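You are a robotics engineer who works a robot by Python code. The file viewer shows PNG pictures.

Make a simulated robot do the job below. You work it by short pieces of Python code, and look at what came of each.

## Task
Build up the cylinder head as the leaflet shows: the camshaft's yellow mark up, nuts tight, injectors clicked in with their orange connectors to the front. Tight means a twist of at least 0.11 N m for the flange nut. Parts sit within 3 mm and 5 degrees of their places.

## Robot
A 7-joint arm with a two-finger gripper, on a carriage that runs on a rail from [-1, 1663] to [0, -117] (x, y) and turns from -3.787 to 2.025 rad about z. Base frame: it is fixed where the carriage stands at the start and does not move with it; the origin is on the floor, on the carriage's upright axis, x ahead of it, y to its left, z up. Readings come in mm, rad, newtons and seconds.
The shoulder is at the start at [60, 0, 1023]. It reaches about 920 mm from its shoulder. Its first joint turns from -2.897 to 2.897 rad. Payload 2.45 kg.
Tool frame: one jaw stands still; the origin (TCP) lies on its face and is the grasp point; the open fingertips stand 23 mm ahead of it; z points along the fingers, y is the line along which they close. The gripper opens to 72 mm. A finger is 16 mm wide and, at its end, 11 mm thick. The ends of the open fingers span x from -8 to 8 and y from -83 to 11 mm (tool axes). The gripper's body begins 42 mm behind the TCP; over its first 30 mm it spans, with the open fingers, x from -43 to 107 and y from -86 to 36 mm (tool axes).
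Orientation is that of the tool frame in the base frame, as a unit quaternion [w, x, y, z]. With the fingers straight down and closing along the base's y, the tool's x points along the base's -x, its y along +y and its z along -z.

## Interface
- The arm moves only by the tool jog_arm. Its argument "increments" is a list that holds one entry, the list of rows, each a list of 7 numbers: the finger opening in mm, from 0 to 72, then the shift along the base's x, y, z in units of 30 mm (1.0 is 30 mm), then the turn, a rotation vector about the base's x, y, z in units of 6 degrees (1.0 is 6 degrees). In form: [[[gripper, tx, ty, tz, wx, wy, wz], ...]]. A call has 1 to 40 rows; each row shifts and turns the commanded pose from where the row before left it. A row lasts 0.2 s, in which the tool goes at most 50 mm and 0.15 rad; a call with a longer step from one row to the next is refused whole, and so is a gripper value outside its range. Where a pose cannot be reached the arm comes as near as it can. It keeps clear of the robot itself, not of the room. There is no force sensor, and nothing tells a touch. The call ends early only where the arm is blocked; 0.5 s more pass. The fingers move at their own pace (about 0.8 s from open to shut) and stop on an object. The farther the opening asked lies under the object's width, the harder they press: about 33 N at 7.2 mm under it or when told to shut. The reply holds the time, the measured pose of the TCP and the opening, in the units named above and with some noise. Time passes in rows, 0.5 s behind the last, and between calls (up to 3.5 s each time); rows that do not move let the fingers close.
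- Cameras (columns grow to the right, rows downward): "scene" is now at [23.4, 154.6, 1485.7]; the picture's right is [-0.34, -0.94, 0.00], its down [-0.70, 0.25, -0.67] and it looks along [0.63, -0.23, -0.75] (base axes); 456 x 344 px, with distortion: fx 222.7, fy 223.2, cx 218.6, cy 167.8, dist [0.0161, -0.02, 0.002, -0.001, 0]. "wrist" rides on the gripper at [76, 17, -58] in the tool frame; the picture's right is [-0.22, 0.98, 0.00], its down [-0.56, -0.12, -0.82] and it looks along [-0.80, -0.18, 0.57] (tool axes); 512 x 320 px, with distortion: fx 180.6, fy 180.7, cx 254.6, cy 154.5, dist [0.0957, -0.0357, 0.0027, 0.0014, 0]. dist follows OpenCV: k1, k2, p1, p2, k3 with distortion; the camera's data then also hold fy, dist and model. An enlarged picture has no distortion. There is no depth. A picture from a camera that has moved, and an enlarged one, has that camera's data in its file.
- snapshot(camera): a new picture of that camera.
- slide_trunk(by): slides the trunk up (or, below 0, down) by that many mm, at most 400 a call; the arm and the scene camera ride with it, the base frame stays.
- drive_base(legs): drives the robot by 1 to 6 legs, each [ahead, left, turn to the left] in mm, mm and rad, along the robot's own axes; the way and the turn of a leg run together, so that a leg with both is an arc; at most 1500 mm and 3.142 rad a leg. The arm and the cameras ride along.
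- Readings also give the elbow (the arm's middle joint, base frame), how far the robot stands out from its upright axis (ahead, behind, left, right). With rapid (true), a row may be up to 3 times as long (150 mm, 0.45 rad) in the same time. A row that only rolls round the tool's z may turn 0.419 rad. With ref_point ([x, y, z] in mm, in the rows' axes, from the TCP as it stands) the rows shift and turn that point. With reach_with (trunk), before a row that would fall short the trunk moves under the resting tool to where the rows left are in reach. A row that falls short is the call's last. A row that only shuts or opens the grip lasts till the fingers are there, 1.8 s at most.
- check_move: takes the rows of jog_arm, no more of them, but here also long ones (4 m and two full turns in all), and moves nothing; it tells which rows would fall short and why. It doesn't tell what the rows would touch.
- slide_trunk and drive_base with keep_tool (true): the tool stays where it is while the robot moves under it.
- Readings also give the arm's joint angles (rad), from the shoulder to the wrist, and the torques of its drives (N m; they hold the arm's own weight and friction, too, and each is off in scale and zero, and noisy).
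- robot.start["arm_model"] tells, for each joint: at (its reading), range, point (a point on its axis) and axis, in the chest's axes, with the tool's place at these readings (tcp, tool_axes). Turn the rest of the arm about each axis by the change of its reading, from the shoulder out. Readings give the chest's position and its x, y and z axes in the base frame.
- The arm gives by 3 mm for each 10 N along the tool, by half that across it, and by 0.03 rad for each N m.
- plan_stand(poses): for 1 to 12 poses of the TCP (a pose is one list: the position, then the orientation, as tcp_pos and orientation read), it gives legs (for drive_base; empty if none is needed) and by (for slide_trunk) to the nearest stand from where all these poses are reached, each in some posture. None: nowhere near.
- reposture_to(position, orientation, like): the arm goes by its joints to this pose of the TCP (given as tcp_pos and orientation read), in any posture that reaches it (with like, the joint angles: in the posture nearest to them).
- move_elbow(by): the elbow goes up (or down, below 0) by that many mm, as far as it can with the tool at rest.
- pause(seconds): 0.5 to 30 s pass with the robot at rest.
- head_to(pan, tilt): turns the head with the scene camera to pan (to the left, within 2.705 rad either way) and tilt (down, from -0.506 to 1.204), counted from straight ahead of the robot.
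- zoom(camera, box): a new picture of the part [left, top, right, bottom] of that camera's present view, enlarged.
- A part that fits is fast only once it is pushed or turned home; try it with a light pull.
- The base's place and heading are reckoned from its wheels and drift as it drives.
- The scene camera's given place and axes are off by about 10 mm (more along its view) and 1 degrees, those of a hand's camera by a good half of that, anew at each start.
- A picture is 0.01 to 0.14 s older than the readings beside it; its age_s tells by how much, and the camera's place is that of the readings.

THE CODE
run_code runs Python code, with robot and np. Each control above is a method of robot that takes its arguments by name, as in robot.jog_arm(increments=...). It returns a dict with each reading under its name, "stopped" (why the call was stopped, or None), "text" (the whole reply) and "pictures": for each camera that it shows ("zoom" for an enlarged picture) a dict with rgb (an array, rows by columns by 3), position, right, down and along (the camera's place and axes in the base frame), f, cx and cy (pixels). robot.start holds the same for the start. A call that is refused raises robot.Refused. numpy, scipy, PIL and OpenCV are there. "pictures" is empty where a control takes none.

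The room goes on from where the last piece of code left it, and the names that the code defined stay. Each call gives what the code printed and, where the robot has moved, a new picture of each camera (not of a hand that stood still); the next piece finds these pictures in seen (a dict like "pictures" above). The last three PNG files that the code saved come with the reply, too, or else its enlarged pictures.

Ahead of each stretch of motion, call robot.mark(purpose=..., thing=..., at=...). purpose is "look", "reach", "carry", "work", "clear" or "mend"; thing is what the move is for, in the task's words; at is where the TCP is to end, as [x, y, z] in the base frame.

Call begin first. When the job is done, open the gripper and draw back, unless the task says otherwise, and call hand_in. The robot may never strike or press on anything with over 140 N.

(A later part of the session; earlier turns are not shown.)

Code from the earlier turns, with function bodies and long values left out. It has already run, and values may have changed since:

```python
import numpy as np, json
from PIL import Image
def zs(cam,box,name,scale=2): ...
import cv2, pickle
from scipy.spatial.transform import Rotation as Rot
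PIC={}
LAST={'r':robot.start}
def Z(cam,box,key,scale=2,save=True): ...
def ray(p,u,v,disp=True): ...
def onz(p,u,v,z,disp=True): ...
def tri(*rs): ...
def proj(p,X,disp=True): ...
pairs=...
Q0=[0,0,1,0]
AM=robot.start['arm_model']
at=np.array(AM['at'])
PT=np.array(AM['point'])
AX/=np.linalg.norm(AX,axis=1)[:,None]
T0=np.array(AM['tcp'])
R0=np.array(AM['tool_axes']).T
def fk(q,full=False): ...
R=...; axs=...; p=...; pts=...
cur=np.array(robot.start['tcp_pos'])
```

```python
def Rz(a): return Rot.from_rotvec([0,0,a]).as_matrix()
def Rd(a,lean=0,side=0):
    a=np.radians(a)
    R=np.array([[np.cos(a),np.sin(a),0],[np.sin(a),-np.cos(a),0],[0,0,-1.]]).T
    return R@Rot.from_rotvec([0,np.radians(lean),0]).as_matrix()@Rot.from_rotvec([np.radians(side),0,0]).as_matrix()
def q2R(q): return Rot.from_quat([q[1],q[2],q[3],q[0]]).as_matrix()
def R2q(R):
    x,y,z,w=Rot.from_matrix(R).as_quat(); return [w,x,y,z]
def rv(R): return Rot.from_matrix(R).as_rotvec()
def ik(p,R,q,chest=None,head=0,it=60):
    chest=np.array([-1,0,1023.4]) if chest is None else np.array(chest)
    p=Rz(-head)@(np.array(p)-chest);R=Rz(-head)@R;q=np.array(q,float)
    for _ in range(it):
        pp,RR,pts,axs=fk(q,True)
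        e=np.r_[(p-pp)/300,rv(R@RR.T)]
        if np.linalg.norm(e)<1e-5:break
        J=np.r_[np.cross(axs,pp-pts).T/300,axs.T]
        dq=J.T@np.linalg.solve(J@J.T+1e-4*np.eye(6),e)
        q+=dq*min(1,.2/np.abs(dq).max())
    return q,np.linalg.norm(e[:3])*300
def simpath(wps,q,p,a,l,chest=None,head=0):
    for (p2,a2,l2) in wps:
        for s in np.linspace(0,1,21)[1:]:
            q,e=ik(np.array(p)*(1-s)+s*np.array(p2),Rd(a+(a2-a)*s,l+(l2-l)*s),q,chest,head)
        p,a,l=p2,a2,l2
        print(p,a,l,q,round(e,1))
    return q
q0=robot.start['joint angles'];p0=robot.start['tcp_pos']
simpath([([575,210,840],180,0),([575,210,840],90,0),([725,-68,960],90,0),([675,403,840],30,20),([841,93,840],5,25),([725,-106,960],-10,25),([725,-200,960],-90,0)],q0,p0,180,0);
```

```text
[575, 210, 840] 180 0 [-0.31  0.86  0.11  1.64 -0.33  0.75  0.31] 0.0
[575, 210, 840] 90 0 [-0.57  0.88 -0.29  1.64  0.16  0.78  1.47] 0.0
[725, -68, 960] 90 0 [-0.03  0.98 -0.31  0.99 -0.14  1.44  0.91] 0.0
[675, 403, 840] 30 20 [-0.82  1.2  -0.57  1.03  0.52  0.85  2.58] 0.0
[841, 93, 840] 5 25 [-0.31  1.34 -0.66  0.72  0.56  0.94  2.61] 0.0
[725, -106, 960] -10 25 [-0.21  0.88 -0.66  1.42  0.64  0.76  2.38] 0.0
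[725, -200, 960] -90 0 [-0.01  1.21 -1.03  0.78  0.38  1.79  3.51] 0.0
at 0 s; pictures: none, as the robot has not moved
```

```python
def pose_of(r):
    R=q2R(r['orientation']); return np.array(r['tcp_pos'],float),R
def eul(R,near=90):
    M=np.diag([1,-1,-1.])
    e=Rot.from_matrix(R@M).as_euler('ZYX',degrees=True)  # R=Rz(a) M Ry(l) Rx(s) = Rz(a) Ry(-l) Rx(s) M
    a=e[0]+360*round((near-e[0])/360)
    return np.array([a,-e[1],e[2]])
assert np.allclose(eul(Rd(33,12,-7)),[33,12,-7])
ST={'cmd':np.array([333.6,-306.9,1177.5,180,0,0.]),'w':72.}
LOG=[]
def plan(wps,start=None,w0=None,smooth=2):
    # wps: (pose6, width or None, mm per row)
    cur=ST['cmd'].copy() if start is None else np.array(start,float); w=ST['w'] if w0 is None else w0
    S=[cur.copy()];W=[]
    for wp in wps:
        P=np.array(wp[0],float); w2=wp[1] if len(wp)>1 and wp[1] is not None else w; v=wp[2] if len(wp)>2 else 42
        ang=np.linalg.norm(rv(Rd(*P[3:])@Rd(*cur[3:]).T)); ang=max(ang,np.radians(np.linalg.norm(P[3:]-cur[3:])))
        n=max(1,int(np.ceil(max(np.linalg.norm(P[:3]-cur[:3])/v,ang/0.135)-1e-6)))
        for i in range(1,n+1): S.append(cur+(P-cur)*i/n); W.append(w2)
        cur=P;w=w2
    S=np.array(S)
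    if smooth>1 and len(S)>2:
        S2=np.r_[[S[0]]*(smooth-1),S,[S[-1]]*(smooth-1)]
        S=np.array([S2[i:i+smooth].mean(0) for i in range(len(S2)-smooth+1)]);W+= [W[-1]]*(smooth-1)
    rows=[]
    for i in range(1,len(S)):
        rows.append([float(W[i-1]),*((S[i,:3]-S[i-1,:3])/30),*(np.degrees(rv(Rd(*S[i,3:])@Rd(*S[i-1,3:]).T))/6)])
    return [[float(x) for x in r] for r in rows],cur,w
def rep(r):
    LAST['r']=r;p,R=pose_of(r);e=eul(R,ST['cmd'][3])
    print('t',r['t'],'meas',p,e,'err',np.r_[p,e]-ST['cmd'],'w',r['width'],'stop',r['stopped']);print('   q',r['joint angles'],'tau',r['joint torques'],'chest',r['chest position'])
    LOG.append((ST['cmd'].copy(),{k:v for k,v in r.items() if k!='pictures'}))
def chk(wps,**k):
    rows,_,_=plan(wps,**k); return robot.check_move(increments=[rows[:40]])['text'],len(rows)
def go(wps,smooth=2,check=True,**kw):
    rows,end,w=plan(wps,smooth=smooth)
    if check:
        t=robot.check_move(increments=[rows[:40]])['text']
        if 'every row is in reach' not in t: raise RuntimeError(t)
    for i in range(0,len(rows),40):
        r=robot.jog_arm(increments=[rows[i:i+40]],**kw)
        if r['stopped']: print('STOPPED',r['text']); break
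    ST['cmd']=end;ST['w']=w;rep(r);return r
def grip(w,n=1):
    r=robot.jog_arm(increments=[[[float(w),0,0,0,0,0,0]]*n]);ST['w']=w;rep(r);return r
def snap(cam,key,scale=2):
    r=robot.snapshot(camera=cam);z=dict(r['pictures'][cam]);z['scale']=scale;z['cam']=cam;PIC[key]=z
    im=Image.fromarray(z['rgb']); im.resize((im.width*scale,im.height*scale),Image.LANCZOS).save(key+'.png');return r
# start pictures kept for calibration
Z('wrist',[320,0,512,170],'w0tray',save=False)
robot.mark(purpose='reach',thing='blue tappet',at=[668,415,850])
r=go([([540,90,1060,105,5,0],60)])
print(r['text'])
r2=snap('wrist','w1');print(r2.keys())
```

```text
t 3.1 meas [ 539.6   90.  1058.5] [105.14   4.98  -0.09] err [-0.4   0.   -1.5   0.14 -0.02 -0.09] w 60.0 stop None
   q [-0.086, 0.403, 0.091, 1.733, -0.267, 1.192, 1.115] tau [1.34, -18.51, 0.88, -7.3, 0.08, 0.16, 0.07] chest [-1.0, -0.2, 1023.4]
t: 3.1
tcp_pos: [539.6, 90.0, 1058.5]
orientation: [-0.034, 0.607, 0.793, 0.027]
width: 60.0
joint angles: [-0.086, 0.403, 0.091, 1.733, -0.267, 1.192, 1.115]
joint torques: [1.34, -18.51, 0.88, -7.3, 0.08, 0.16, 0.07]
elbow: [256.2, 20.9, 1381.8]
joints allow a turn about the tool's z of: [3.84, -4.712]
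trunk travel left (down, up): [-506.0, 84.0]
robot x, y, heading: [0.4, -1.4, -0.002]
stands out: [596.0, 228.0, 1873.0, 327.0]
chest position: [-1.0, -0.2, 1023.4]
chest axes: [[1.0, 0.0, 0.0], [0.0, 1.0, 0.0001], [0.0, -0.0001, 1.0]]
head pan, tilt: [-0.346, 0.843]
dict_keys(['stopped', 'text', 'taken', 'pictures'])
at 3 s; pictures: scene, wrist, w1.png
```

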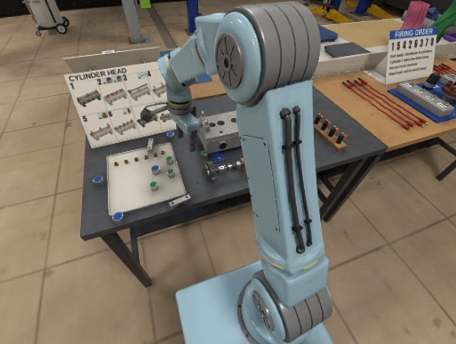

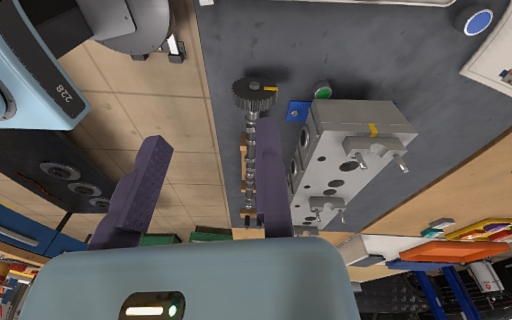

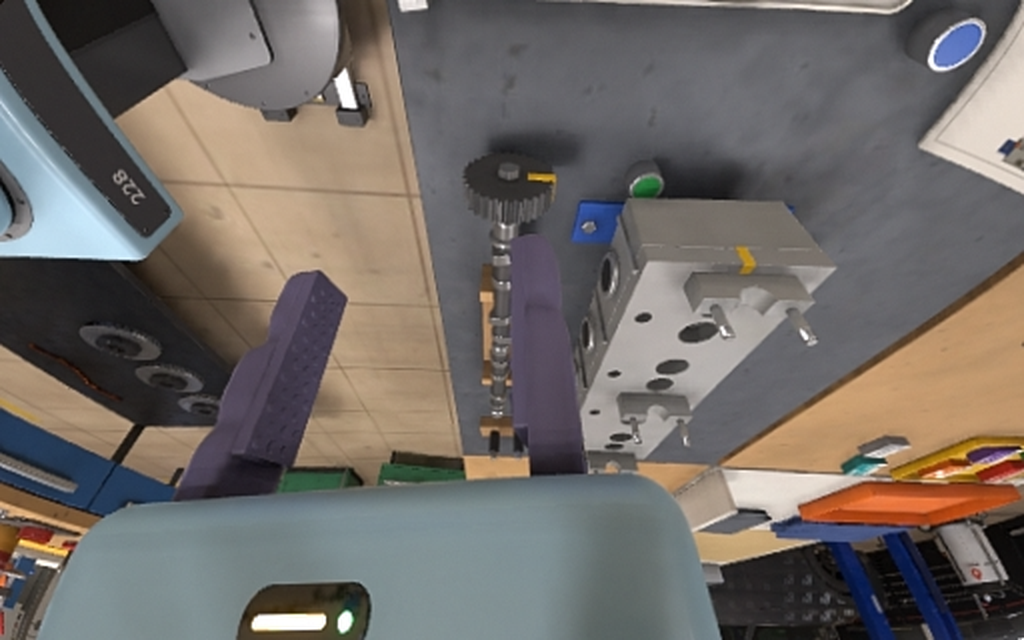

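```python
Z('wrist',[280,85,440,240],'w1head')
Z('wrist',[225,62,345,130],'w1gear')
Z('wrist',[400,0,512,100],'w1back');
```

```text
at 3 s; pictures: w1head.png, w1gear.png, w1back.png
```

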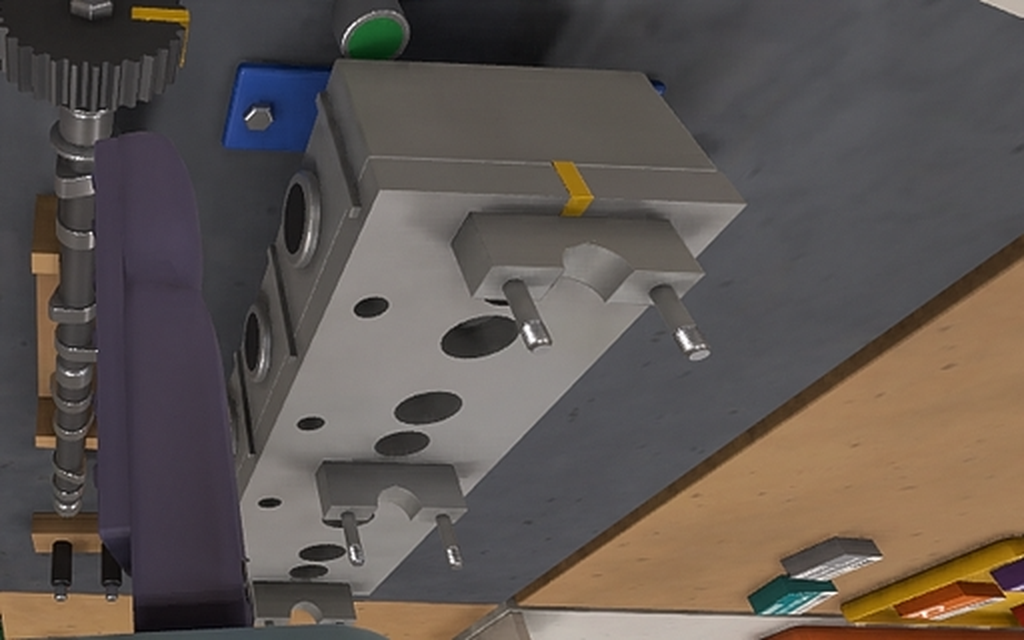

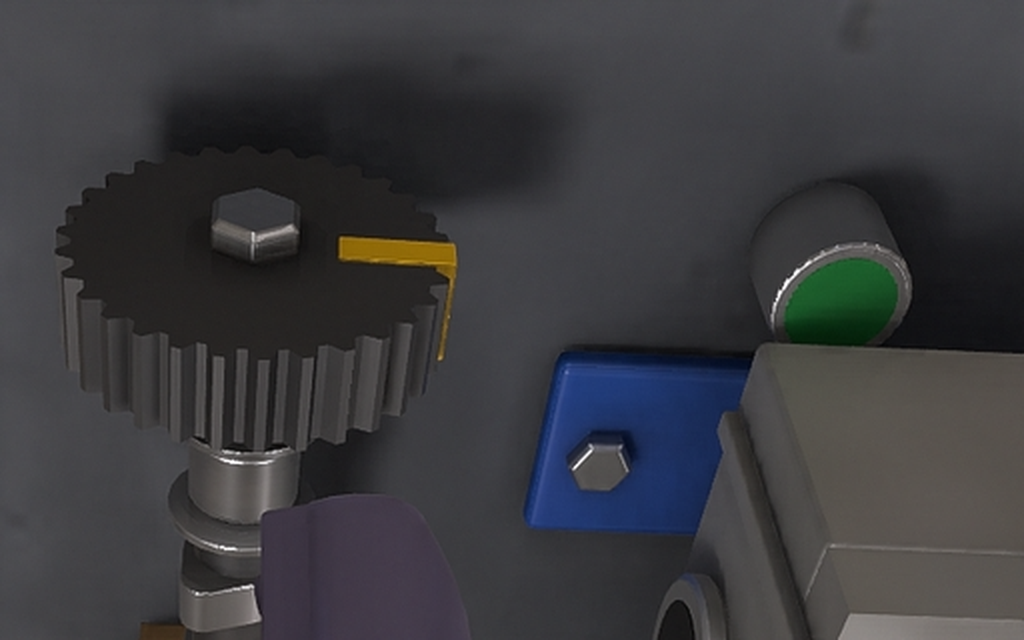

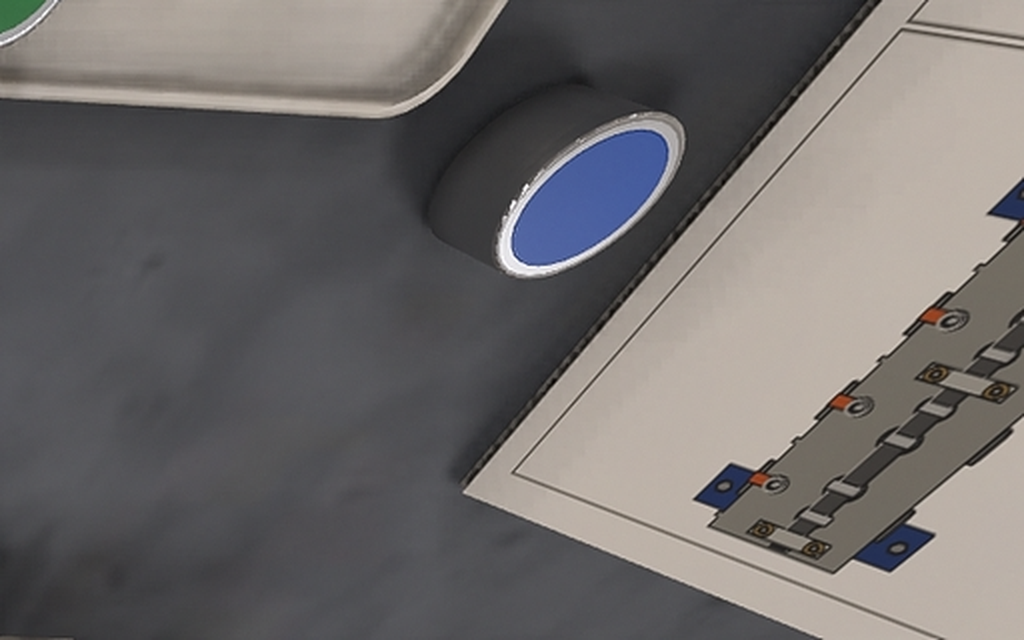

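```python
from scipy.optimize import least_squares
OBS=[]
def ob(key,**pts):
    global OBS
    OBS=[o for o in OBS if not(o[0]==key and o[1] in pts)]
    for n,uv in pts.items(): OBS.append((key,n,np.array(uv,float)))
for k,(a,b) in pairs.items():
    ob('s0head',**{k:a});ob('w0head',**{k:b})
ob('w1head',inj1=(371,307),inj2=(310.5,423.5),inj3=(269,503),b3=(428,408),b4=(402,443),sLf=(540,346),sLb=(699,354),sMf=(356,563),sMb=(456,567),cFL=(379,189),cBL=(746,203),boltL=(258,119),plateL=(239,64))
ob('s0head',cBL=(52,234))
CAL={'wrist':np.zeros(6),'scene':np.zeros(6)}
def cor(p,c=None):
    if isinstance(p,str): p=PIC[p]
    c=CAL[p['cam']] if c is None else c
    R=np.array([p['right'],p['down'],p['along']]).T
    U,_,Vt=np.linalg.svd(R);R=U@Vt
    R2=R@Rot.from_rotvec(c[3:6]).as_matrix()
    q=dict(p);q['position']=np.array(p['position'])+R@c[:3];q['right'],q['down'],q['along']=R2.T
    return q
def ba(show=True,level=True):
    names=sorted({o[1] for o in OBS if len({PIC[x[0]]['position'].round(-1).tobytes() for x in OBS if x[1]==o[1]})>1})
    X0=[tri(*[ray(cor(o[0]),*o[2]) for o in OBS if o[1]==n])[0] for n in names]
    use=[o for o in OBS if o[1] in names];keys=sorted({o[0] for o in use})
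    def f(x):
        C={'wrist':x[:6],'scene':x[6:12]};X=x[12:].reshape(-1,3);res=[]
        for k in keys:
            oo=[o for o in use if o[0]==k];p=cor(k,C[PIC[k]['cam']])
            uv=proj(p,X[[names.index(o[1]) for o in oo]])
            res+=list(((uv-np.array([o[2] for o in oo]))/1.5).ravel())
        res+=list(x[:3]/4)+list(x[3:6]/.008)+list(x[6:9]/8)+list(x[9:12]/.015)
        for grp in (['inj1','inj2','inj3','inj4','b2','b3','b4','b8','cFL','cFR','cBL'],['sLf','sLb','sMf','sMb','sRf','sRb'],['boltL','boltR']):
            zz=np.array([X[names.index(g),2] for g in grp if g in names]);res+=list((zz-zz.mean())/.3)
        return np.array(res)
    s=least_squares(f,np.r_[CAL['wrist'],CAL['scene'],np.ravel(X0)],loss='soft_l1',x_scale='jac')
    CAL['wrist']=s.x[:6];CAL['scene']=s.x[6:12]
    X=dict(zip(names,s.x[12:].reshape(-1,3)))
    cov=np.linalg.inv(s.jac.T@s.jac);sd=np.sqrt(np.diag(cov))
    if show:
        print('rms',np.sqrt(np.mean(s.fun**2)),'wrist',s.x[:3],np.degrees(s.x[3:6]),'+-',sd[:3],np.degrees(sd[3:6]),'\nscene',s.x[6:9],np.degrees(s.x[9:12]))
        for i,n in enumerate(names): print(n,X[n],sd[12+3*i:15+3*i])
    return X
X=ba()
```

```text
rms 0.3866556879193129 wrist [1.35 0.63 0.51] [-0.19  0.23  0.16] +- [2.75 3.41 2.73] [0.19 0.3  0.24] 
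scene [-3.4   2.85 -2.02] [-0.03  0.36 -0.93]
b2 [ 720.43 -104.12  924.41] [1.37 1.04 4.39]
b3 [ 721.05 -165.17  924.42] [0.94 1.01 4.39]
b4 [ 721.48 -202.77  924.36] [0.96 1.08 4.39]
b8 [ 723.35 -401.22  924.35] [2.23 1.69 4.39]
boltL [625.48 -66.25 825.63] [1.26 1.12 4.74]
boltR [ 627.46 -401.33  825.61] [2.19 1.75 4.76]
cBL [779.45 -18.75 924.36] [1.64 1.18 4.39]
cFL [646.22 -19.61 924.4 ] [1.4  1.07 4.38]
cFR [ 649.74 -448.1   924.38] [2.45 1.76 4.38]
inj1 [665.31 -85.84 924.4 ] [1.12 0.94 4.38]
inj2 [ 666.04 -184.42  924.37] [1.   1.   4.38]
inj3 [ 666.58 -282.92  924.39] [1.28 1.2  4.38]
inj4 [ 667.67 -381.74  924.36] [2.08 1.56 4.38]
plateL [612.64 -42.99 815.36] [1.36 1.21 4.8 ]
plateR [ 616.97 -425.87  813.04] [3.3  2.35 5.65]
sLb [746.27 -36.34 978.96] [1.39 1.05 4.26]
sLf [692.98 -36.66 978.68] [1.36 1.03 4.25]
sMb [ 747.86 -233.08  978.95] [1.08 1.25 4.27]
sMf [ 694.29 -233.74  978.79] [1.15 1.26 4.26]
sRb [ 751.17 -431.26  978.9 ] [2.67 1.82 4.27]
sRf [ 697.13 -431.26  978.89] [2.63 1.72 4.26]
at 3 s; pictures: none, as the robot has not moved
```

```python
ob('s0tray',Bback=(641.5,28.5),Btray=(530,279),G1=(633,208),G2=(641,302),G3=(517,396.5),n1=(243,241),n6=(583,156),cap2b=(761,492),cap2a=(656,535),leafR=(0,0))
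OBS=[o for o in OBS if o[1]!='leafR']
ob('w0tray',Bback=(490,516),Btray=(776,320),G1=(635,378),G2=(718,290),G3=(912,199),n1=(893,378),n6=(603,426),cap2b=(810,61),cap2a=(955,11))
ob('w1back',Bback=(590,197))
X=ba()
zt=X['Bback'][2]
for k,uv in [('B_left',(111,356)),('B_front',(259,627))]: print(k,onz(cor('s0tray'),*uv,zt))
print('tappet dia',np.linalg.norm(onz(cor('s0tray'),78,363,zt)-onz(cor('s0tray'),145,349,zt)))
print('green',onz(cor('w1gear'),841,302,zt))
```

```text
rms 0.35925311877124766 wrist [1.51 0.7  0.85] [-0.23  0.26  0.11] +- [2.66 3.4  2.7 ] [0.15 0.29 0.24] 
scene [-3.87  1.13 -1.49] [-0.11  0.38 -0.96]
Bback [822.48  95.87 838.46] [2.64 1.57 4.98]
Btray [633.75 190.65 843.7 ] [2.71 2.2  4.8 ]
G1 [669.95 129.76 841.5 ] [2.51 1.84 4.82]
G2 [601.04 138.89 842.31] [2.38 1.99 4.71]
G3 [559.92 208.62 841.84] [2.69 2.45 4.73]
b2 [ 720.48 -103.9   924.72] [1.34 0.98 4.25]
b3 [ 721.17 -164.9   924.72] [0.9  0.94 4.25]
b4 [ 721.64 -202.47  924.67] [0.91 1.   4.25]
b8 [ 723.64 -400.78  924.66] [2.13 1.59 4.25]
boltL [625.6  -66.23 826.05] [1.22 1.11 4.57]
boltR [ 627.8  -401.01  826.03] [2.1  1.68 4.59]
cBL [779.26 -18.6  924.67] [1.59 1.14 4.25]
cFL [646.29 -19.55 924.72] [1.37 1.06 4.25]
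cFR [ 650.18 -447.72  924.69] [2.34 1.68 4.25]
cap2a [465.94 160.06 831.35] [2.44 2.53 4.62]
cap2b [474.18 107.72 831.3 ] [2.21 2.29 4.59]
inj1 [665.42 -85.69 924.7 ] [1.08 0.91 4.25]
inj2 [ 666.26 -184.18  924.68] [0.93 0.93 4.24]
inj3 [ 666.9  -282.63  924.7 ] [1.18 1.13 4.25]
inj4 [ 668.03 -381.37  924.67] [1.98 1.47 4.25]
n1 [726.38 334.77 827.7 ] [3.88 3.1  5.25]
n6 [734.04 148.3  827.49] [2.88 1.94 5.04]
plateL [612.75 -43.01 815.8 ] [1.33 1.21 4.63]
plateR [ 617.33 -425.54  813.48] [3.23 2.27 5.43]
sLb [746.16 -36.15 979.21] [1.36 1.   4.15]
sLf [692.99 -36.5  978.94] [1.33 0.99 4.14]
sMb [ 748.03 -232.71  979.2 ] [1.02 1.14 4.15]
sMf [ 694.56 -233.43  979.04] [1.07 1.17 4.14]
sRb [ 751.47 -430.76  979.15] [2.58 1.71 4.15]
sRf [ 697.55 -430.83  979.14] [2.51 1.63 4.15]
B_left [653.3  397.77 838.46]
B_front [470.14 335.41 838.46]
tappet dia 31.60415776167663
green [662.63 -13.1  838.46]
at 3 s; pictures: none, as the robot has not moved
```

```python
def T(c,a,l=0,s=0,off=(0,0,0),dz=0):
    p=np.array(c,float)-Rd(a,l,s)@np.array(off,float)+[0,0,dz]
    return np.r_[p,a,l,s]
P=T([653,398,832],30,20,0,(0,-22,17),75);print(P)
r=go([(P,50)])
snap('wrist','w2')
print(proj(cor('w2'),[653,398,838],False))
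```

```text
[658.96 376.04 922.97  30.    20.     0.  ]
t 5.8 meas [659.  377.5 923. ] [29.79 20.15  0.  ] err [ 0.04  1.46  0.03 -0.21  0.15  0.  ] w 50.1 stop None
   q [-0.717, 0.958, -0.305, 1.194, 0.155, 0.798, 2.752] tau [0.82, -27.21, -1.9, -8.15, 0.19, -0.3, 0.04] chest [-1.1, -0.2, 1023.8]
[[234.9   93.47]]
at 6 s; pictures: scene, wrist, w2.png
```

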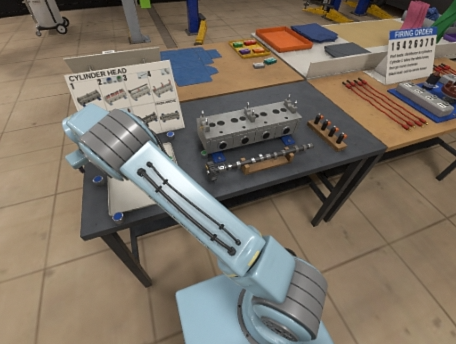

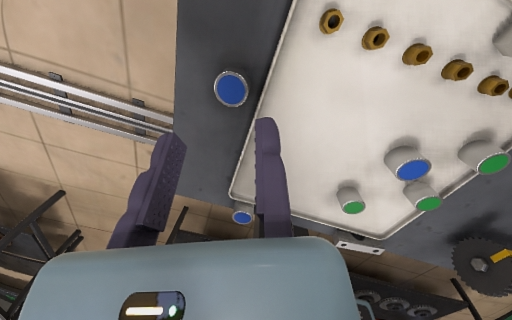

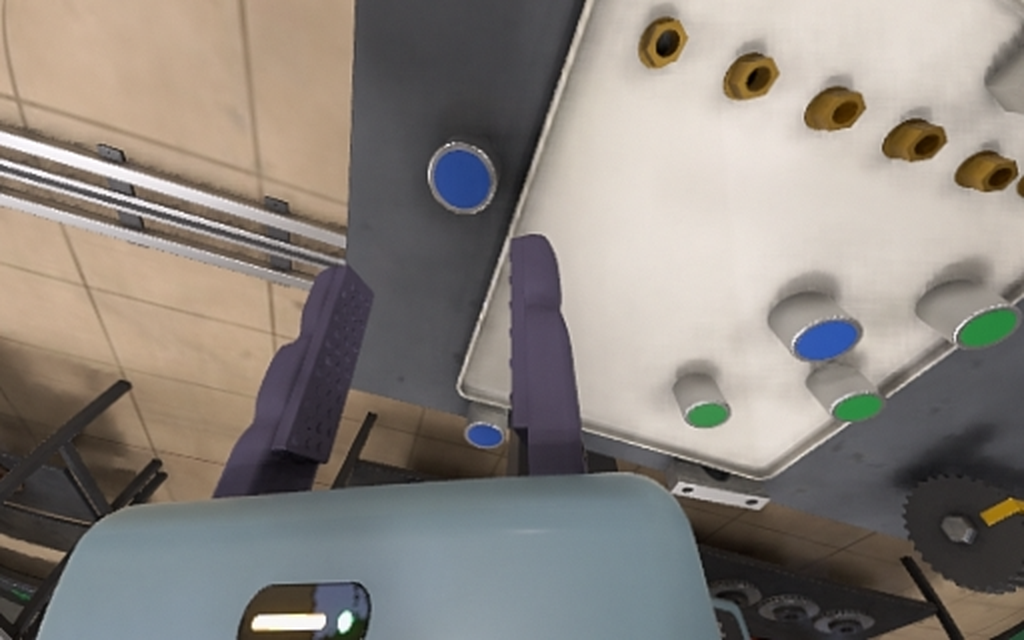

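```python
from scipy import ndimage as ndi
CNT=[0]
def curpic(cam):
    r=robot.snapshot(camera=cam);z=dict(r['pictures'][cam]);z['scale']=1;z['cam']=cam;return z
def ZX(cam,Xs,key,margin=1.25,save=True,cp=None,minw=None):
    cp=curpic(cam) if cp is None else cp
    uv=proj(cor(cp),Xs,False);H,W=cp['rgb'].shape[:2]
    c=(uv.max(0)+uv.min(0))/2;sz=(uv.max(0)-uv.min(0))*margin
    w=max(sz[0],sz[1]*W/H,W/6 if minw is None else minw);h=w*H/W
    if w>W:w,h=W,H
    l=np.clip(c[0]-w/2,0,W-w);t=np.clip(c[1]-h/2,0,H-h)
    return Z(cam,[l,t,l+w,t+h],key,save=save)
def circ(c,r,n=36):
    t=np.linspace(0,2*np.pi,n,endpoint=False);return np.array(c)+np.c_[r*np.cos(t),r*np.sin(t),0*t]
def fitcirc2(P,rfix=None):
    c0=P.mean(0)
    def f(x): return np.linalg.norm(P-x[:2],axis=1)-(x[2] if rfix is None else rfix)
    s=least_squares(f,[*c0,np.linalg.norm(P-c0,axis=1).mean()],loss='cauchy',f_scale=.1)
    return s.x[:2],(s.x[2] if rfix is None else rfix),np.median(np.abs(s.fun))
def plane_pts(p,uv,z):
    d=np.c_[(uv[:,0]-p['cx'])/p['f'],(uv[:,1]-p['cy'])/p['f'],np.ones(len(uv))]@np.array([p['right'],p['down'],p['along']])
    return p['position']+d*((z-p['position'][2])/d[:,2])[:,None]
def disc_edge(key,Xg,col):
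    p=cor(key);im=p['rgb'].astype(float);s=im.sum(2)+30
    g=(im[...,2]-im[...,0])/s if col=='b' else (im[...,1]-(im[...,0]+im[...,2])/2)/s
    g=ndi.gaussian_filter(g,.7)
    u=proj(p,Xg,False)[0];lab,n=ndi.label(g>(.09 if col=='b' else .06))
    best=min((i for i in range(1,n+1) if (lab==i).sum()>60),key=lambda i:np.linalg.norm(np.array(ndi.center_of_mass(lab==i))[::-1]-u))
    m=lab==best;lev=np.median(g[m]);big=ndi.binary_dilation(m,iterations=4)
    bg=np.median(g[big&~ndi.binary_dilation(m,iterations=2)])
    # edge on plain colour difference
    h=(im[...,2]-im[...,0]) if col=='b' else (im[...,1]-(im[...,0]+im[...,2])/2);h=ndi.gaussian_filter(h,.7)
    lev=np.median(h[m]);bg=np.median(h[big&~ndi.binary_dilation(m,iterations=2)])
    hh=cv2.resize(np.where(big,h,bg),None,fx=4,fy=4,interpolation=cv2.INTER_LINEAR)
    cs,_=cv2.findContours((hh>(lev+bg)/2).astype(np.uint8),cv2.RETR_EXTERNAL,cv2.CHAIN_APPROX_NONE)
    c=max(cs,key=cv2.contourArea)[:,0].astype(float)
    return (c[::4]+.5)/4-.5
def disc(key,Xg,col,name=None,rfix=None):
    e=disc_edge(key,Xg,col);p=cor(key)
    c,r,err=fitcirc2(plane_pts(p,e,Xg[2])[:,:2],rfix);C=np.r_[c,Xg[2]]
    if name: ob(key,**{name:proj(p,C)[0]})
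    return C,r,err
cp=curpic('wrist')
G={'Bleft':([653,398,838.5],'b'),'Bfront':([470,335,838.5],'b'),'Btray':(X['Btray'],'b'),'G1':(X['G1'],'g'),'G2':(X['G2'],'g'),'G3':(X['G3'],'g')}
for n,(x,c) in G.items():
    ZX('wrist',circ(x,20),'w2'+n,cp=cp,save=(n=='Bleft'));print(n,disc('w2'+n,x,c,n))
    print('   scene',disc('s0tray',x,c,n))
    if n in('Btray','G1','G2','G3'): print('   w0',disc('w0tray',x,c,n))
print(disc('s0tray',X['Bback'],'b','Bback'),disc('w1back',X['Bback'],'b','Bback'))
X=ba()
Z('wrist',[150,100,300,200],'w2fing');Z('wrist',[310,0,512,110],'w2nuts');
```

```text
Bleft (array([654.63, 401.97, 838.5 ]), np.float64(12.524179903845836), np.float64(0.016947559147541646))
   scene (array([652.98, 398.13, 838.5 ]), np.float64(12.812188473613297), np.float64(0.06149004881876152))
Bfront (array([480.01, 342.37, 838.5 ]), np.float64(12.558310709963687), np.float64(0.02644806427063262))
   scene (array([470.21, 335.86, 838.5 ]), np.float64(12.91170060841343), np.float64(0.06520305937625803))
Btray (array([637.73, 205.77, 843.7 ]), np.float64(12.445600948520843), np.float64(0.026978148571295435))
   scene (array([633.9 , 191.42, 843.7 ]), np.float64(13.053752572148294), np.float64(0.0689329021316496))
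   w0 (array([634.16, 188.64, 843.7 ]), np.float64(11.548657895993204), np.float64(0.2057110450533406))
G1 (array([669.04, 144.33, 841.5 ]), np.float64(10.737835109051675), np.float64(0.019001762382011123))
   scene (array([670.1 , 130.06, 841.5 ]), np.float64(10.95504031350891), np.float64(0.07258864179569713))
   w0 (array([670.4 , 130.17, 841.5 ]), np.float64(10.676319074097238), np.float64(0.11395636977494661))
G2 (array([603.73, 153.46, 842.31]), np.float64(10.696326073990335), np.float64(0.0289153654933596))
   scene (array([600.43, 138.58, 842.31]), np.float64(10.910996599055574), np.float64(0.06731474887691036))
   w0 (array([600.27, 137.4 , 842.31]), np.float64(10.786852688405292), np.float64(0.10182079532258648))
G3 (array([564.6 , 220.  , 841.84]), np.float64(10.723131269780852), np.float64(0.02662348692266292))
   scene (array([559.92, 208.75, 841.84]), np.float64(10.926580339891196), np.float64(0.0587874187522992))
   w0 (array([559.78, 208.37, 841.84]), np.float64(10.901185827632217), np.float64(0.08520047668326747))
(array([823.24,  96.47, 838.46]), np.float64(12.737999384423786), np.float64(0.11082120365445025)) (array([822.43,  95.34, 838.46]), np.float64(12.973816628973449), np.float64(0.02940872523037541))
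rms 0.47425007967596494 wrist [-0.88 -4.76 -2.69] [-0.09  0.04  0.2 ] +- [1.84 3.75 3.31] [0.15 0.17 0.17] 
scene [ -4.98   5.25 -12.05] [-0.36  0.42 -0.82]
Bback [826.95  99.17 827.94] [1.93 0.64 5.32]
Bfront [469.79 345.09 826.82] [2.09 1.07 4.9 ]
Bleft [656.47 408.12 826.94] [1.87 1.04 5.11]
Btray [637.13 196.98 830.82] [1.35 0.8  5.03]
G1 [671.25 134.35 830.75] [1.15 0.75 5.07]
G2 [601.43 143.2  830.79] [1.3  0.81 5.06]
G3 [560.33 214.81 830.9 ] [1.55 0.9  5.01]
b2 [ 720.28 -104.35  917.05] [1.29 0.77 4.96]
b3 [ 720.84 -166.27  917.08] [0.88 0.79 4.96]
b4 [ 721.06 -204.37  917.03] [0.92 0.84 4.96]
b8 [ 721.96 -405.29  917.01] [1.85 1.23 4.96]
boltL [624.05 -65.57 816.44] [1.02 0.79 4.95]
boltR [ 625.19 -405.56  816.44] [1.75 1.28 4.97]
cBL [781.38 -17.43 917.01] [1.23 0.86 4.96]
cFL [645.53 -18.42 917.01] [1.01 0.67 4.95]
cFR [ 647.47 -452.76  917.05] [1.89 1.25 4.96]
cap2a [463.51 165.16 821.53] [1.59 1.34 4.93]
cap2b [471.54 111.74 821.69] [1.53 1.36 4.92]
inj1 [664.57 -85.72 917.05] [0.91 0.69 4.95]
inj2 [ 664.81 -185.69  917.07] [0.92 0.81 4.95]
inj3 [ 664.94 -285.49  917.1 ] [1.1  0.95 4.95]
inj4 [ 665.81 -385.53  917.03] [1.7  1.14 4.96]
n1 [730.07 342.96 816.5 ] [2.14 1.44 5.58]
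n6 [736.44 152.51 816.8 ] [1.95 1.01 5.4 ]
plateL [611.15 -41.88 805.82] [1.05 0.82 4.95]
plateR [ 613.77 -429.98  804.57] [3.02 2.01 5.89]
sLb [747.77 -35.6  972.48] [0.99 0.69 5.01]
sLf [693.42 -35.96 972.28] [1.02 0.72 4.99]
sMb [ 747.79 -235.11  972.51] [1.02 0.98 5.01]
sMf [ 693.44 -235.85  972.43] [1.08 1.01 5.01]
sRb [ 749.82 -435.59  972.48] [2.25 1.3  5.01]
sRf [ 695.33 -435.59  972.47] [2.14 1.26 5.01]
at 6 s; pictures: w2Bleft.png, w2fing.png, w2nuts.png
```

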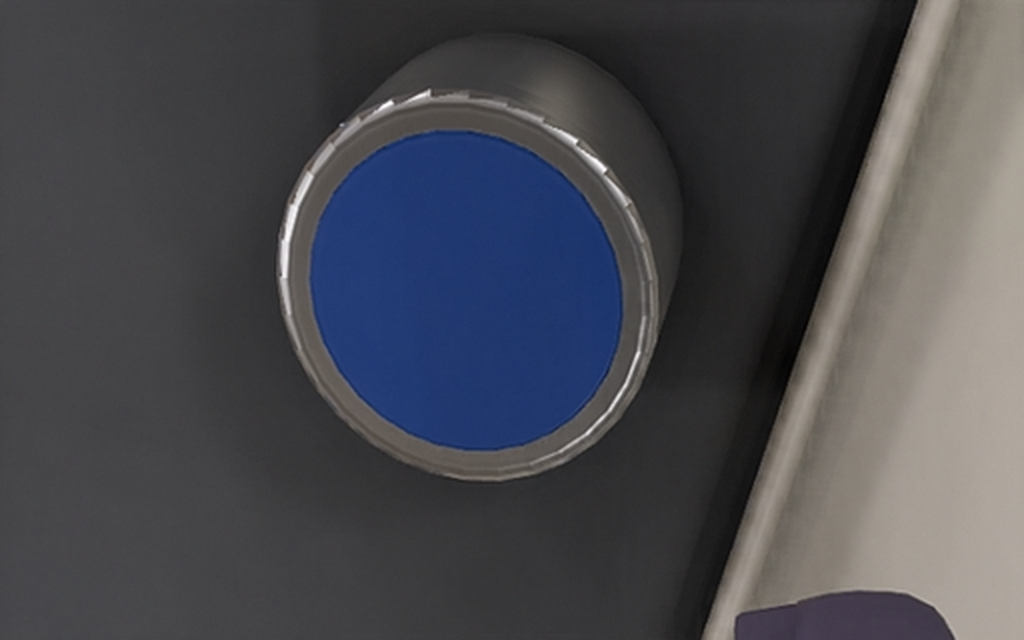

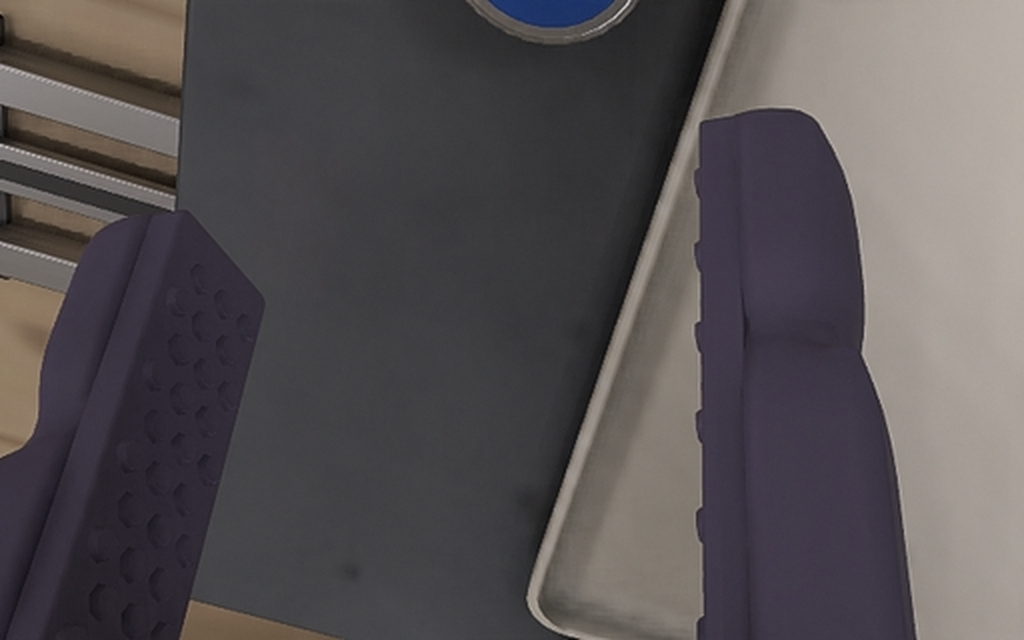

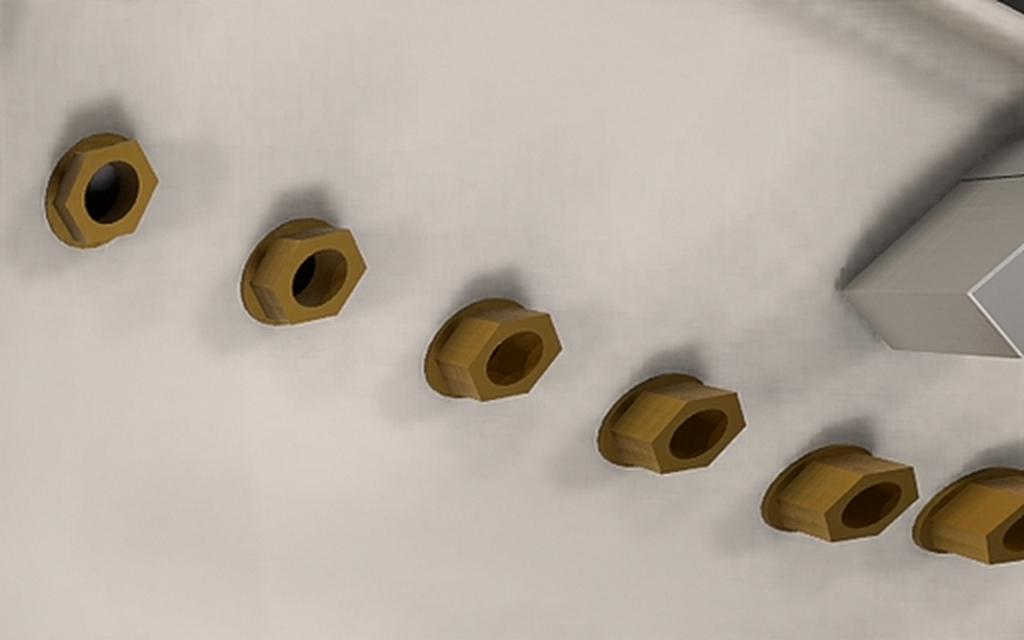

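```python
def mount(r,pic=None):
    p,R=pose_of(r);w=r['pictures']['wrist'] if pic is None else pic
    return R.T@(w['position']-p),R.T@np.array([w['right'],w['down'],w['along']]).T
print(mount(robot.start)); print(LAST['r']['pictures'].keys())
print(mount(LAST['r'],PIC['w2']));print(mount(LOG[0][1],PIC['w1']))
for i in range(4):
    r=robot.snapshot(camera='wrist');w=r['pictures']['wrist'];print(w['position'],w['along'],w['right'],r['taken'])
print(r['text'])
print(seen['wrist']['position'])
```

```text
(array([ 75.1,  17.4, -58.3]), array([[-0.22, -0.56, -0.8 ],
       [ 0.98, -0.13, -0.18],
       [-0.  , -0.82,  0.57]]))
dict_keys([])
(array([ 73.88,  17.18, -56.93]), array([[-0.22, -0.56, -0.8 ],
       [ 0.98, -0.13, -0.18],
       [ 0.  , -0.82,  0.57]]))
(array([ 75.28,  16.06, -60.47]), array([[-0.22, -0.56, -0.8 ],
       [ 0.98, -0.13, -0.18],
       [-0.  , -0.82,  0.57]]))
[ 710.7  387.3 1001.9] [-0.57 -0.12 -0.81] [ 0.31 -0.95 -0.08] 
[ 710.7  387.3 1001.9] [-0.57 -0.12 -0.81] [ 0.31 -0.95 -0.08] 
[ 710.7  387.3 1001.9] [-0.57 -0.12 -0.81] [ 0.31 -0.95 -0.08] 
[ 710.7  387.3 1001.9] [-0.57 -0.12 -0.81] [ 0.31 -0.95 -0.08] 
taken
[ 710.7  387.3 1001.9]
at 6 s; pictures: none, as the robot has not moved
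```

```python
np.set_printoptions(precision=3)
w0=robot.start['pictures']['wrist']
for c,w,rr in [(np.array([333.6,-306.9,1177.5,180,0,0]),w0,robot.start),(LOG[0][0],PIC['w1'],LOG[0][1]),(LOG[1][0],PIC['w2'],LOG[1][1])]:
    R=Rd(*c[3:]);Rc=np.array([w['right'],w['down'],w['along']]).T
    print('vs cmd',R.T@(w['position']-c[:3]),np.degrees(rv(R.T@Rc)))
    p,Rm=pose_of(rr);print('vs meas',Rm.T@(w['position']-p),np.degrees(rv(Rm.T@Rc)))
    p,Rm=fk(rr['joint angles']);p=p+rr['chest position'];print('vs fk',Rm.T@(w['position']-p),np.degrees(rv(Rm.T@Rc)), 'fk-cmd',p-c[:3])
np.set_printoptions(precision=2)
```

```text
vs cmd [ 75.1  17.4 -58.3] [-39.201 -48.823  93.694]
vs meas [ 75.1  17.4 -58.3] [-39.201 -48.823  93.694]
vs fk [ 74.281  16.999 -59.04 ] [-39.129 -48.971  93.759] fk-cmd [-0.815  0.655 -0.807]
vs cmd [ 75.317  15.415 -58.96 ] [-39.293 -48.626  93.604]
vs meas [ 75.283  16.065 -60.471] [-39.175 -48.734  93.693]
vs fk [ 74.733  18.206 -58.883] [-39.156 -48.772  93.844] fk-cmd [-2.42  -0.168  0.134]
vs cmd [ 74.386  16.116 -56.916] [-38.886 -48.761  93.976]
vs meas [ 73.875  17.18  -56.934] [-39.037 -48.833  93.736]
vs fk [ 76.44   16.418 -57.652] [-38.906 -48.708  93.725] fk-cmd [-1.665 -0.338 -1.389]
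at 6 s; pictures: none, as the robot has not moved
```

```python
MT=np.array([75.5,16.8,-58.1]);MR=Rot.from_rotvec(np.radians([-39.15,-48.78,93.72])).as_matrix()
def toolpic(p,c=None):
    if isinstance(p,str): p=PIC[p]
    q=dict(p);q['position']=MT;q['right'],q['down'],q['along']=MR.T;return cor(q,c)
PIC['w0raw']=dict(robot.start['pictures']['wrist'],scale=1,cam='wrist')
for c in (np.zeros(6),CAL['wrist']):
    tp=toolpic('w2fing',c);print('cam',tp['position'])
    print(proj(tp,[[8,0,23],[8,11,23],[8,-50,23],[-8,-50,23],[8,0,0]]))
Z('wrist',[230,105,315,158],'w2f1');Z('wrist',[140,120,225,173],'w2f2')
im=Image.fromarray(PIC['w0raw']['rgb']).crop((60,120,180,230)).resize((960,880),Image.BICUBIC);im.save('c.png')
```

```text
cam [ 75.5  16.8 -58.1]
[[676.67  49.64]
 [799.59  27.95]
 [172.04 138.69]
 [258.16 243.56]
 [674.09 249.26]]
cam [ 80.5   17.02 -55.74]
[[685.17 107.67]
 [805.06  87.26]
 [191.57 191.69]
 [274.21 288.8 ]
 [684.8  310.07]]
at 6 s; pictures: w2f1.png, w2f2.png, c.png
```

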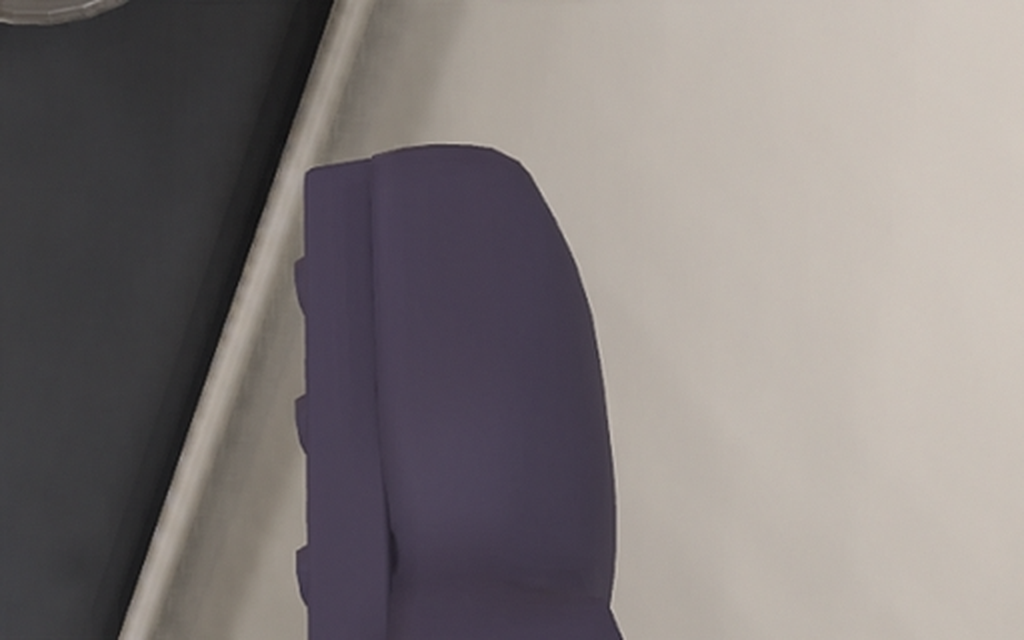

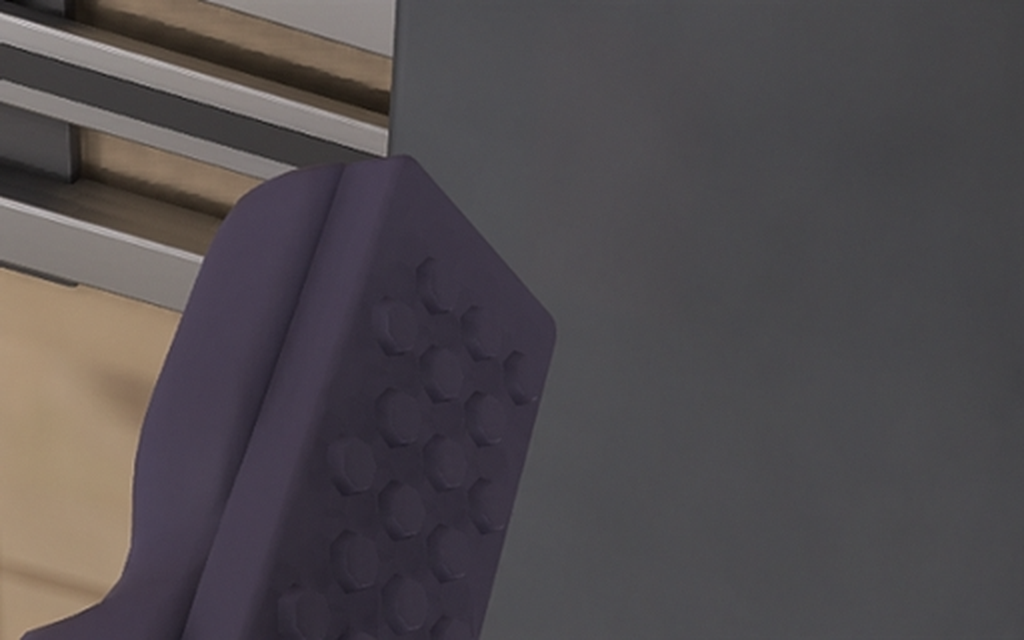

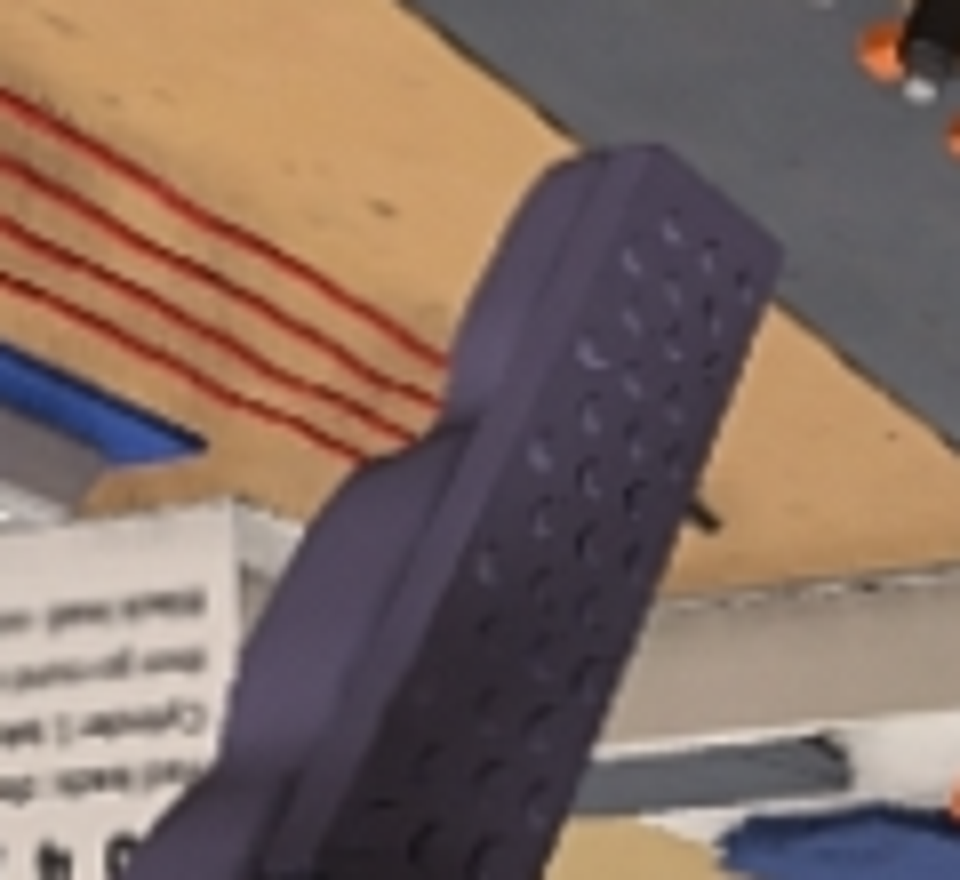

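```python
TOOLOBS=[('w2f1',(305,168),(8,.5,23)),('w2f2',(405,150),(8,-50.6,23)),('w2f2',(558,320),(-8,-50.6,23))]
DSTOP={}
def sid(p):
    if isinstance(p,str):p=PIC[p]
    return (p['cam'],)+tuple(np.round(p['position'],1))
def cor(p,c=None,d=None):
    if isinstance(p,str): p=PIC[p]
    c=CAL[p['cam']] if c is None else c
    if d is None: d=DSTOP.get(sid(p),np.zeros(6))
    c=c+d
    R=np.array([p['right'],p['down'],p['along']]).T
    U,_,Vt=np.linalg.svd(R);R=U@Vt
    R2=R@Rot.from_rotvec(c[3:6]).as_matrix()
    q=dict(p);q['position']=np.array(p['position'])+R@c[:3];q['right'],q['down'],q['along']=R2.T
    return q
def toolpic(p,c=None):
    if isinstance(p,str): p=PIC[p]
    q=dict(p);q['position']=MT;q['right'],q['down'],q['along']=MR.T;return cor(q,c,np.zeros(6))
LEVEL=[['inj1','inj2','inj3','inj4','b1','b2','b3','b4','b5','b6','b7','b8','cFL','cFR','cBL','cBR'],['sLf','sLb','sMf','sMb','sRf','sRb'],['boltL','boltR'],['Bleft','Bfront','Bback'],['Btray','G1','G2','G3']]
def ba(show=True,only=None):
    names=sorted({o[1] for o in OBS if len({sid(x[0]) for x in OBS if x[1]==o[1]})>1})
    X0=[tri(*[ray(cor(o[0]),*o[2]) for o in OBS if o[1]==n])[0] for n in names]
    use=[o for o in OBS if o[1] in names];keys=sorted({o[0] for o in use});stops=sorted({sid(k) for k in keys});ns=len(stops)
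    by={k:([names.index(o[1]) for o in use if o[0]==k],np.array([o[2] for o in use if o[0]==k]),stops.index(sid(k))) for k in keys}
    def f(x):
        C={'wrist':x[:6],'scene':x[6:12]};D=x[12:12+6*ns].reshape(-1,6);X=x[12+6*ns:].reshape(-1,3);res=[]
        for k in keys:
            ii,uv0,si=by[k];p=cor(k,C[PIC[k]['cam']],D[si])
            res+=list(((proj(p,X[ii])-uv0)/1.2).ravel())
        for k,uv,Xt in TOOLOBS:
            tp=toolpic(k,C['wrist']);res+=list((proj(tp,Xt)[0]-uv)/(2*tp['f']/105*.5))
        res+=list(x[:3]/4)+list(x[3:6]/.008)+list(x[6:9]/8)+list(x[9:12]/.015)
        res+=list((D/[.7,.7,.7,.0015,.0015,.0015]).ravel())
        for grp in LEVEL:
            zz=np.array([X[names.index(g),2] for g in grp if g in names])
            if len(zz)>1: res+=list((zz-zz.mean())/.2)
        return np.array(res)
    s=least_squares(f,np.r_[CAL['wrist'],CAL['scene'],np.ravel([DSTOP.get(k,np.zeros(6)) for k in stops]),np.ravel(X0)],loss='soft_l1',x_scale='jac')
    CAL['wrist']=s.x[:6];CAL['scene']=s.x[6:12]
    for i,k in enumerate(stops): DSTOP[k]=s.x[12+6*i:18+6*i]
    X=dict(zip(names,s.x[12+6*ns:].reshape(-1,3)))
    cov=np.linalg.inv(s.jac.T@s.jac);sd=np.sqrt(np.diag(cov))
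    if show:
        print('rms',np.sqrt(np.mean(s.fun**2)),'wrist',s.x[:3],np.degrees(s.x[3:6]),'+-',sd[:3],np.degrees(sd[3:6]),'\nscene',s.x[6:9],np.degrees(s.x[9:12]))
        for k in stops: print(k[0],DSTOP[k][:3],np.degrees(DSTOP[k][3:]))
        for i,n in enumerate(names):
            if only is None or n in only: print(n,X[n],sd[12+6*ns+3*i:15+6*ns+3*i])
    return X
ob('w2nuts',n1=(112,192))
X=ba()
C,rr,e=disc('w2Bleft',X['Bleft'],'b');print(C,rr)
p=cor('w2Bleft');print('outer dia',np.linalg.norm(onz(p,277,262,C[2]-1)-onz(p,660,305,C[2]-1)))
# height of the tappet: bottom rim
for h in (24,26,28,30): print(h,proj(p,circ(C-[0,0,h],16,720))[:,1].min())
```

```text
rms 0.4924348271853158 wrist [-1.61 -6.17 -0.94] [-0.05  0.15  0.14] +- [0.63 0.49 1.17] [0.13 0.14 0.15] 
scene [ -4.93   5.74 -10.56] [-0.43  0.39 -0.89]
scene [-0.03  0.04 -0.05] [-0.    0.   -0.01]
wrist [-0.07 -0.01 -0.18] [-0.02 -0.01  0.03]
wrist [ 0.73 -0.4   0.41] [ 0.03  0.05 -0.08]
wrist [-0.13  0.59 -0.16] [-0.02 -0.02  0.05]
Bback [827.39 100.03 824.83] [1.3  0.88 1.68]
Bfront [469.19 345.51 824.81] [1.25 0.88 1.66]
Bleft [655.91 408.8  824.8 ] [1.13 0.87 1.68]
Btray [636.77 197.29 828.96] [0.83 0.71 1.67]
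G1 [671.01 134.6  828.98] [0.83 0.76 1.68]
G2 [601.07 143.41 828.97] [0.81 0.76 1.68]
G3 [559.84 215.09 828.97] [0.86 0.76 1.67]
b2 [ 721.26 -103.83  914.13] [1.35 0.89 1.39]
b3 [ 721.94 -165.82  914.13] [1.25 0.89 1.39]
b4 [ 722.26 -203.99  914.1 ] [1.34 0.92 1.39]
b8 [ 723.38 -405.34  914.1 ] [2.11 1.3  1.39]
boltL [624.68 -65.15 813.61] [1.04 0.82 1.58]
boltR [ 626.24 -405.66  813.6 ] [1.91 1.29 1.6 ]
cBL [781.91 -16.71 914.1 ] [1.25 0.99 1.39]
cFL [646.07 -17.95 914.14] [0.9  0.78 1.38]
cFR [ 648.93 -453.06  914.13] [2.04 1.3  1.39]
cap2a [463.25 165.48 819.27] [0.88 1.07 1.68]
cap2b [471.41 112.06 819.36] [0.93 1.09 1.7 ]
inj1 [665.38 -85.26 914.14] [1.   0.8  1.38]
inj2 [ 665.94 -185.38  914.13] [1.21 0.86 1.38]
inj3 [ 666.34 -285.39  914.13] [1.47 0.96 1.39]
inj4 [ 667.2  -385.68  914.11] [1.91 1.16 1.39]
n1 [729.41 344.03 813.92] [1.06 0.83 2.03]
n6 [736.33 153.22 814.36] [1.52 0.97 2.18]
plateL [611.66 -41.46 803.09] [1.   0.82 1.59]
plateR [ 615.01 -430.25  801.49] [2.84 1.84 3.02]
sLb [748.33 -34.96 969.59] [1.02 0.88 1.38]
sLf [693.95 -35.42 969.46] [0.96 0.86 1.36]
sMb [ 749.16 -234.8   969.58] [1.47 0.99 1.38]
sMf [ 694.78 -235.6   969.52] [1.42 1.04 1.38]
sRb [ 751.48 -435.71  969.56] [2.43 1.34 1.38]
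sRf [ 696.97 -435.84  969.56] [2.27 1.29 1.38]
[655.92 408.8  824.8 ] 13.429832113639703
outer dia 33.08658601141442
24 40.066342138703476
26 35.94506069430065
28 31.895378552465218
30 27.915445932060834
at 6 s; pictures: none, as the robot has not moved
```

```python
for z in (806,810,814,818):
    print(z,'scene',onz(cor('s0tray'),181,300,z),onz(cor('s0tray'),189,520,z),'wrist',onz(cor('w2fing'),725,20,z),onz(cor('w2fing'),537,590,z))
print(tri(ray(cor('s0tray'),750,468),ray(cor('w2'),768,476)))
```

```text
806 scene [703.24 379.64 806.  ] [553.83 379.23 806.  ] wrist [646.52 378.33 806.  ] [497.46 376.29 806.  ]
810 scene [699.21 378.37 810.  ] [550.68 377.96 810.  ] wrist [647.94 378.58 810.  ] [501.95 376.59 810.  ]
814 scene [695.18 377.11 814.  ] [547.52 376.7  814.  ] wrist [649.35 378.84 814.  ] [506.44 376.89 814.  ]
818 scene [691.15 375.84 818.  ] [544.37 375.43 818.  ] wrist [650.77 379.1  818.  ] [510.94 377.18 818.  ]
(array([496.04, 111.74, 807.5 ]), [1.5, 1.5])
at 6 s; pictures: none, as the robot has not moved
```

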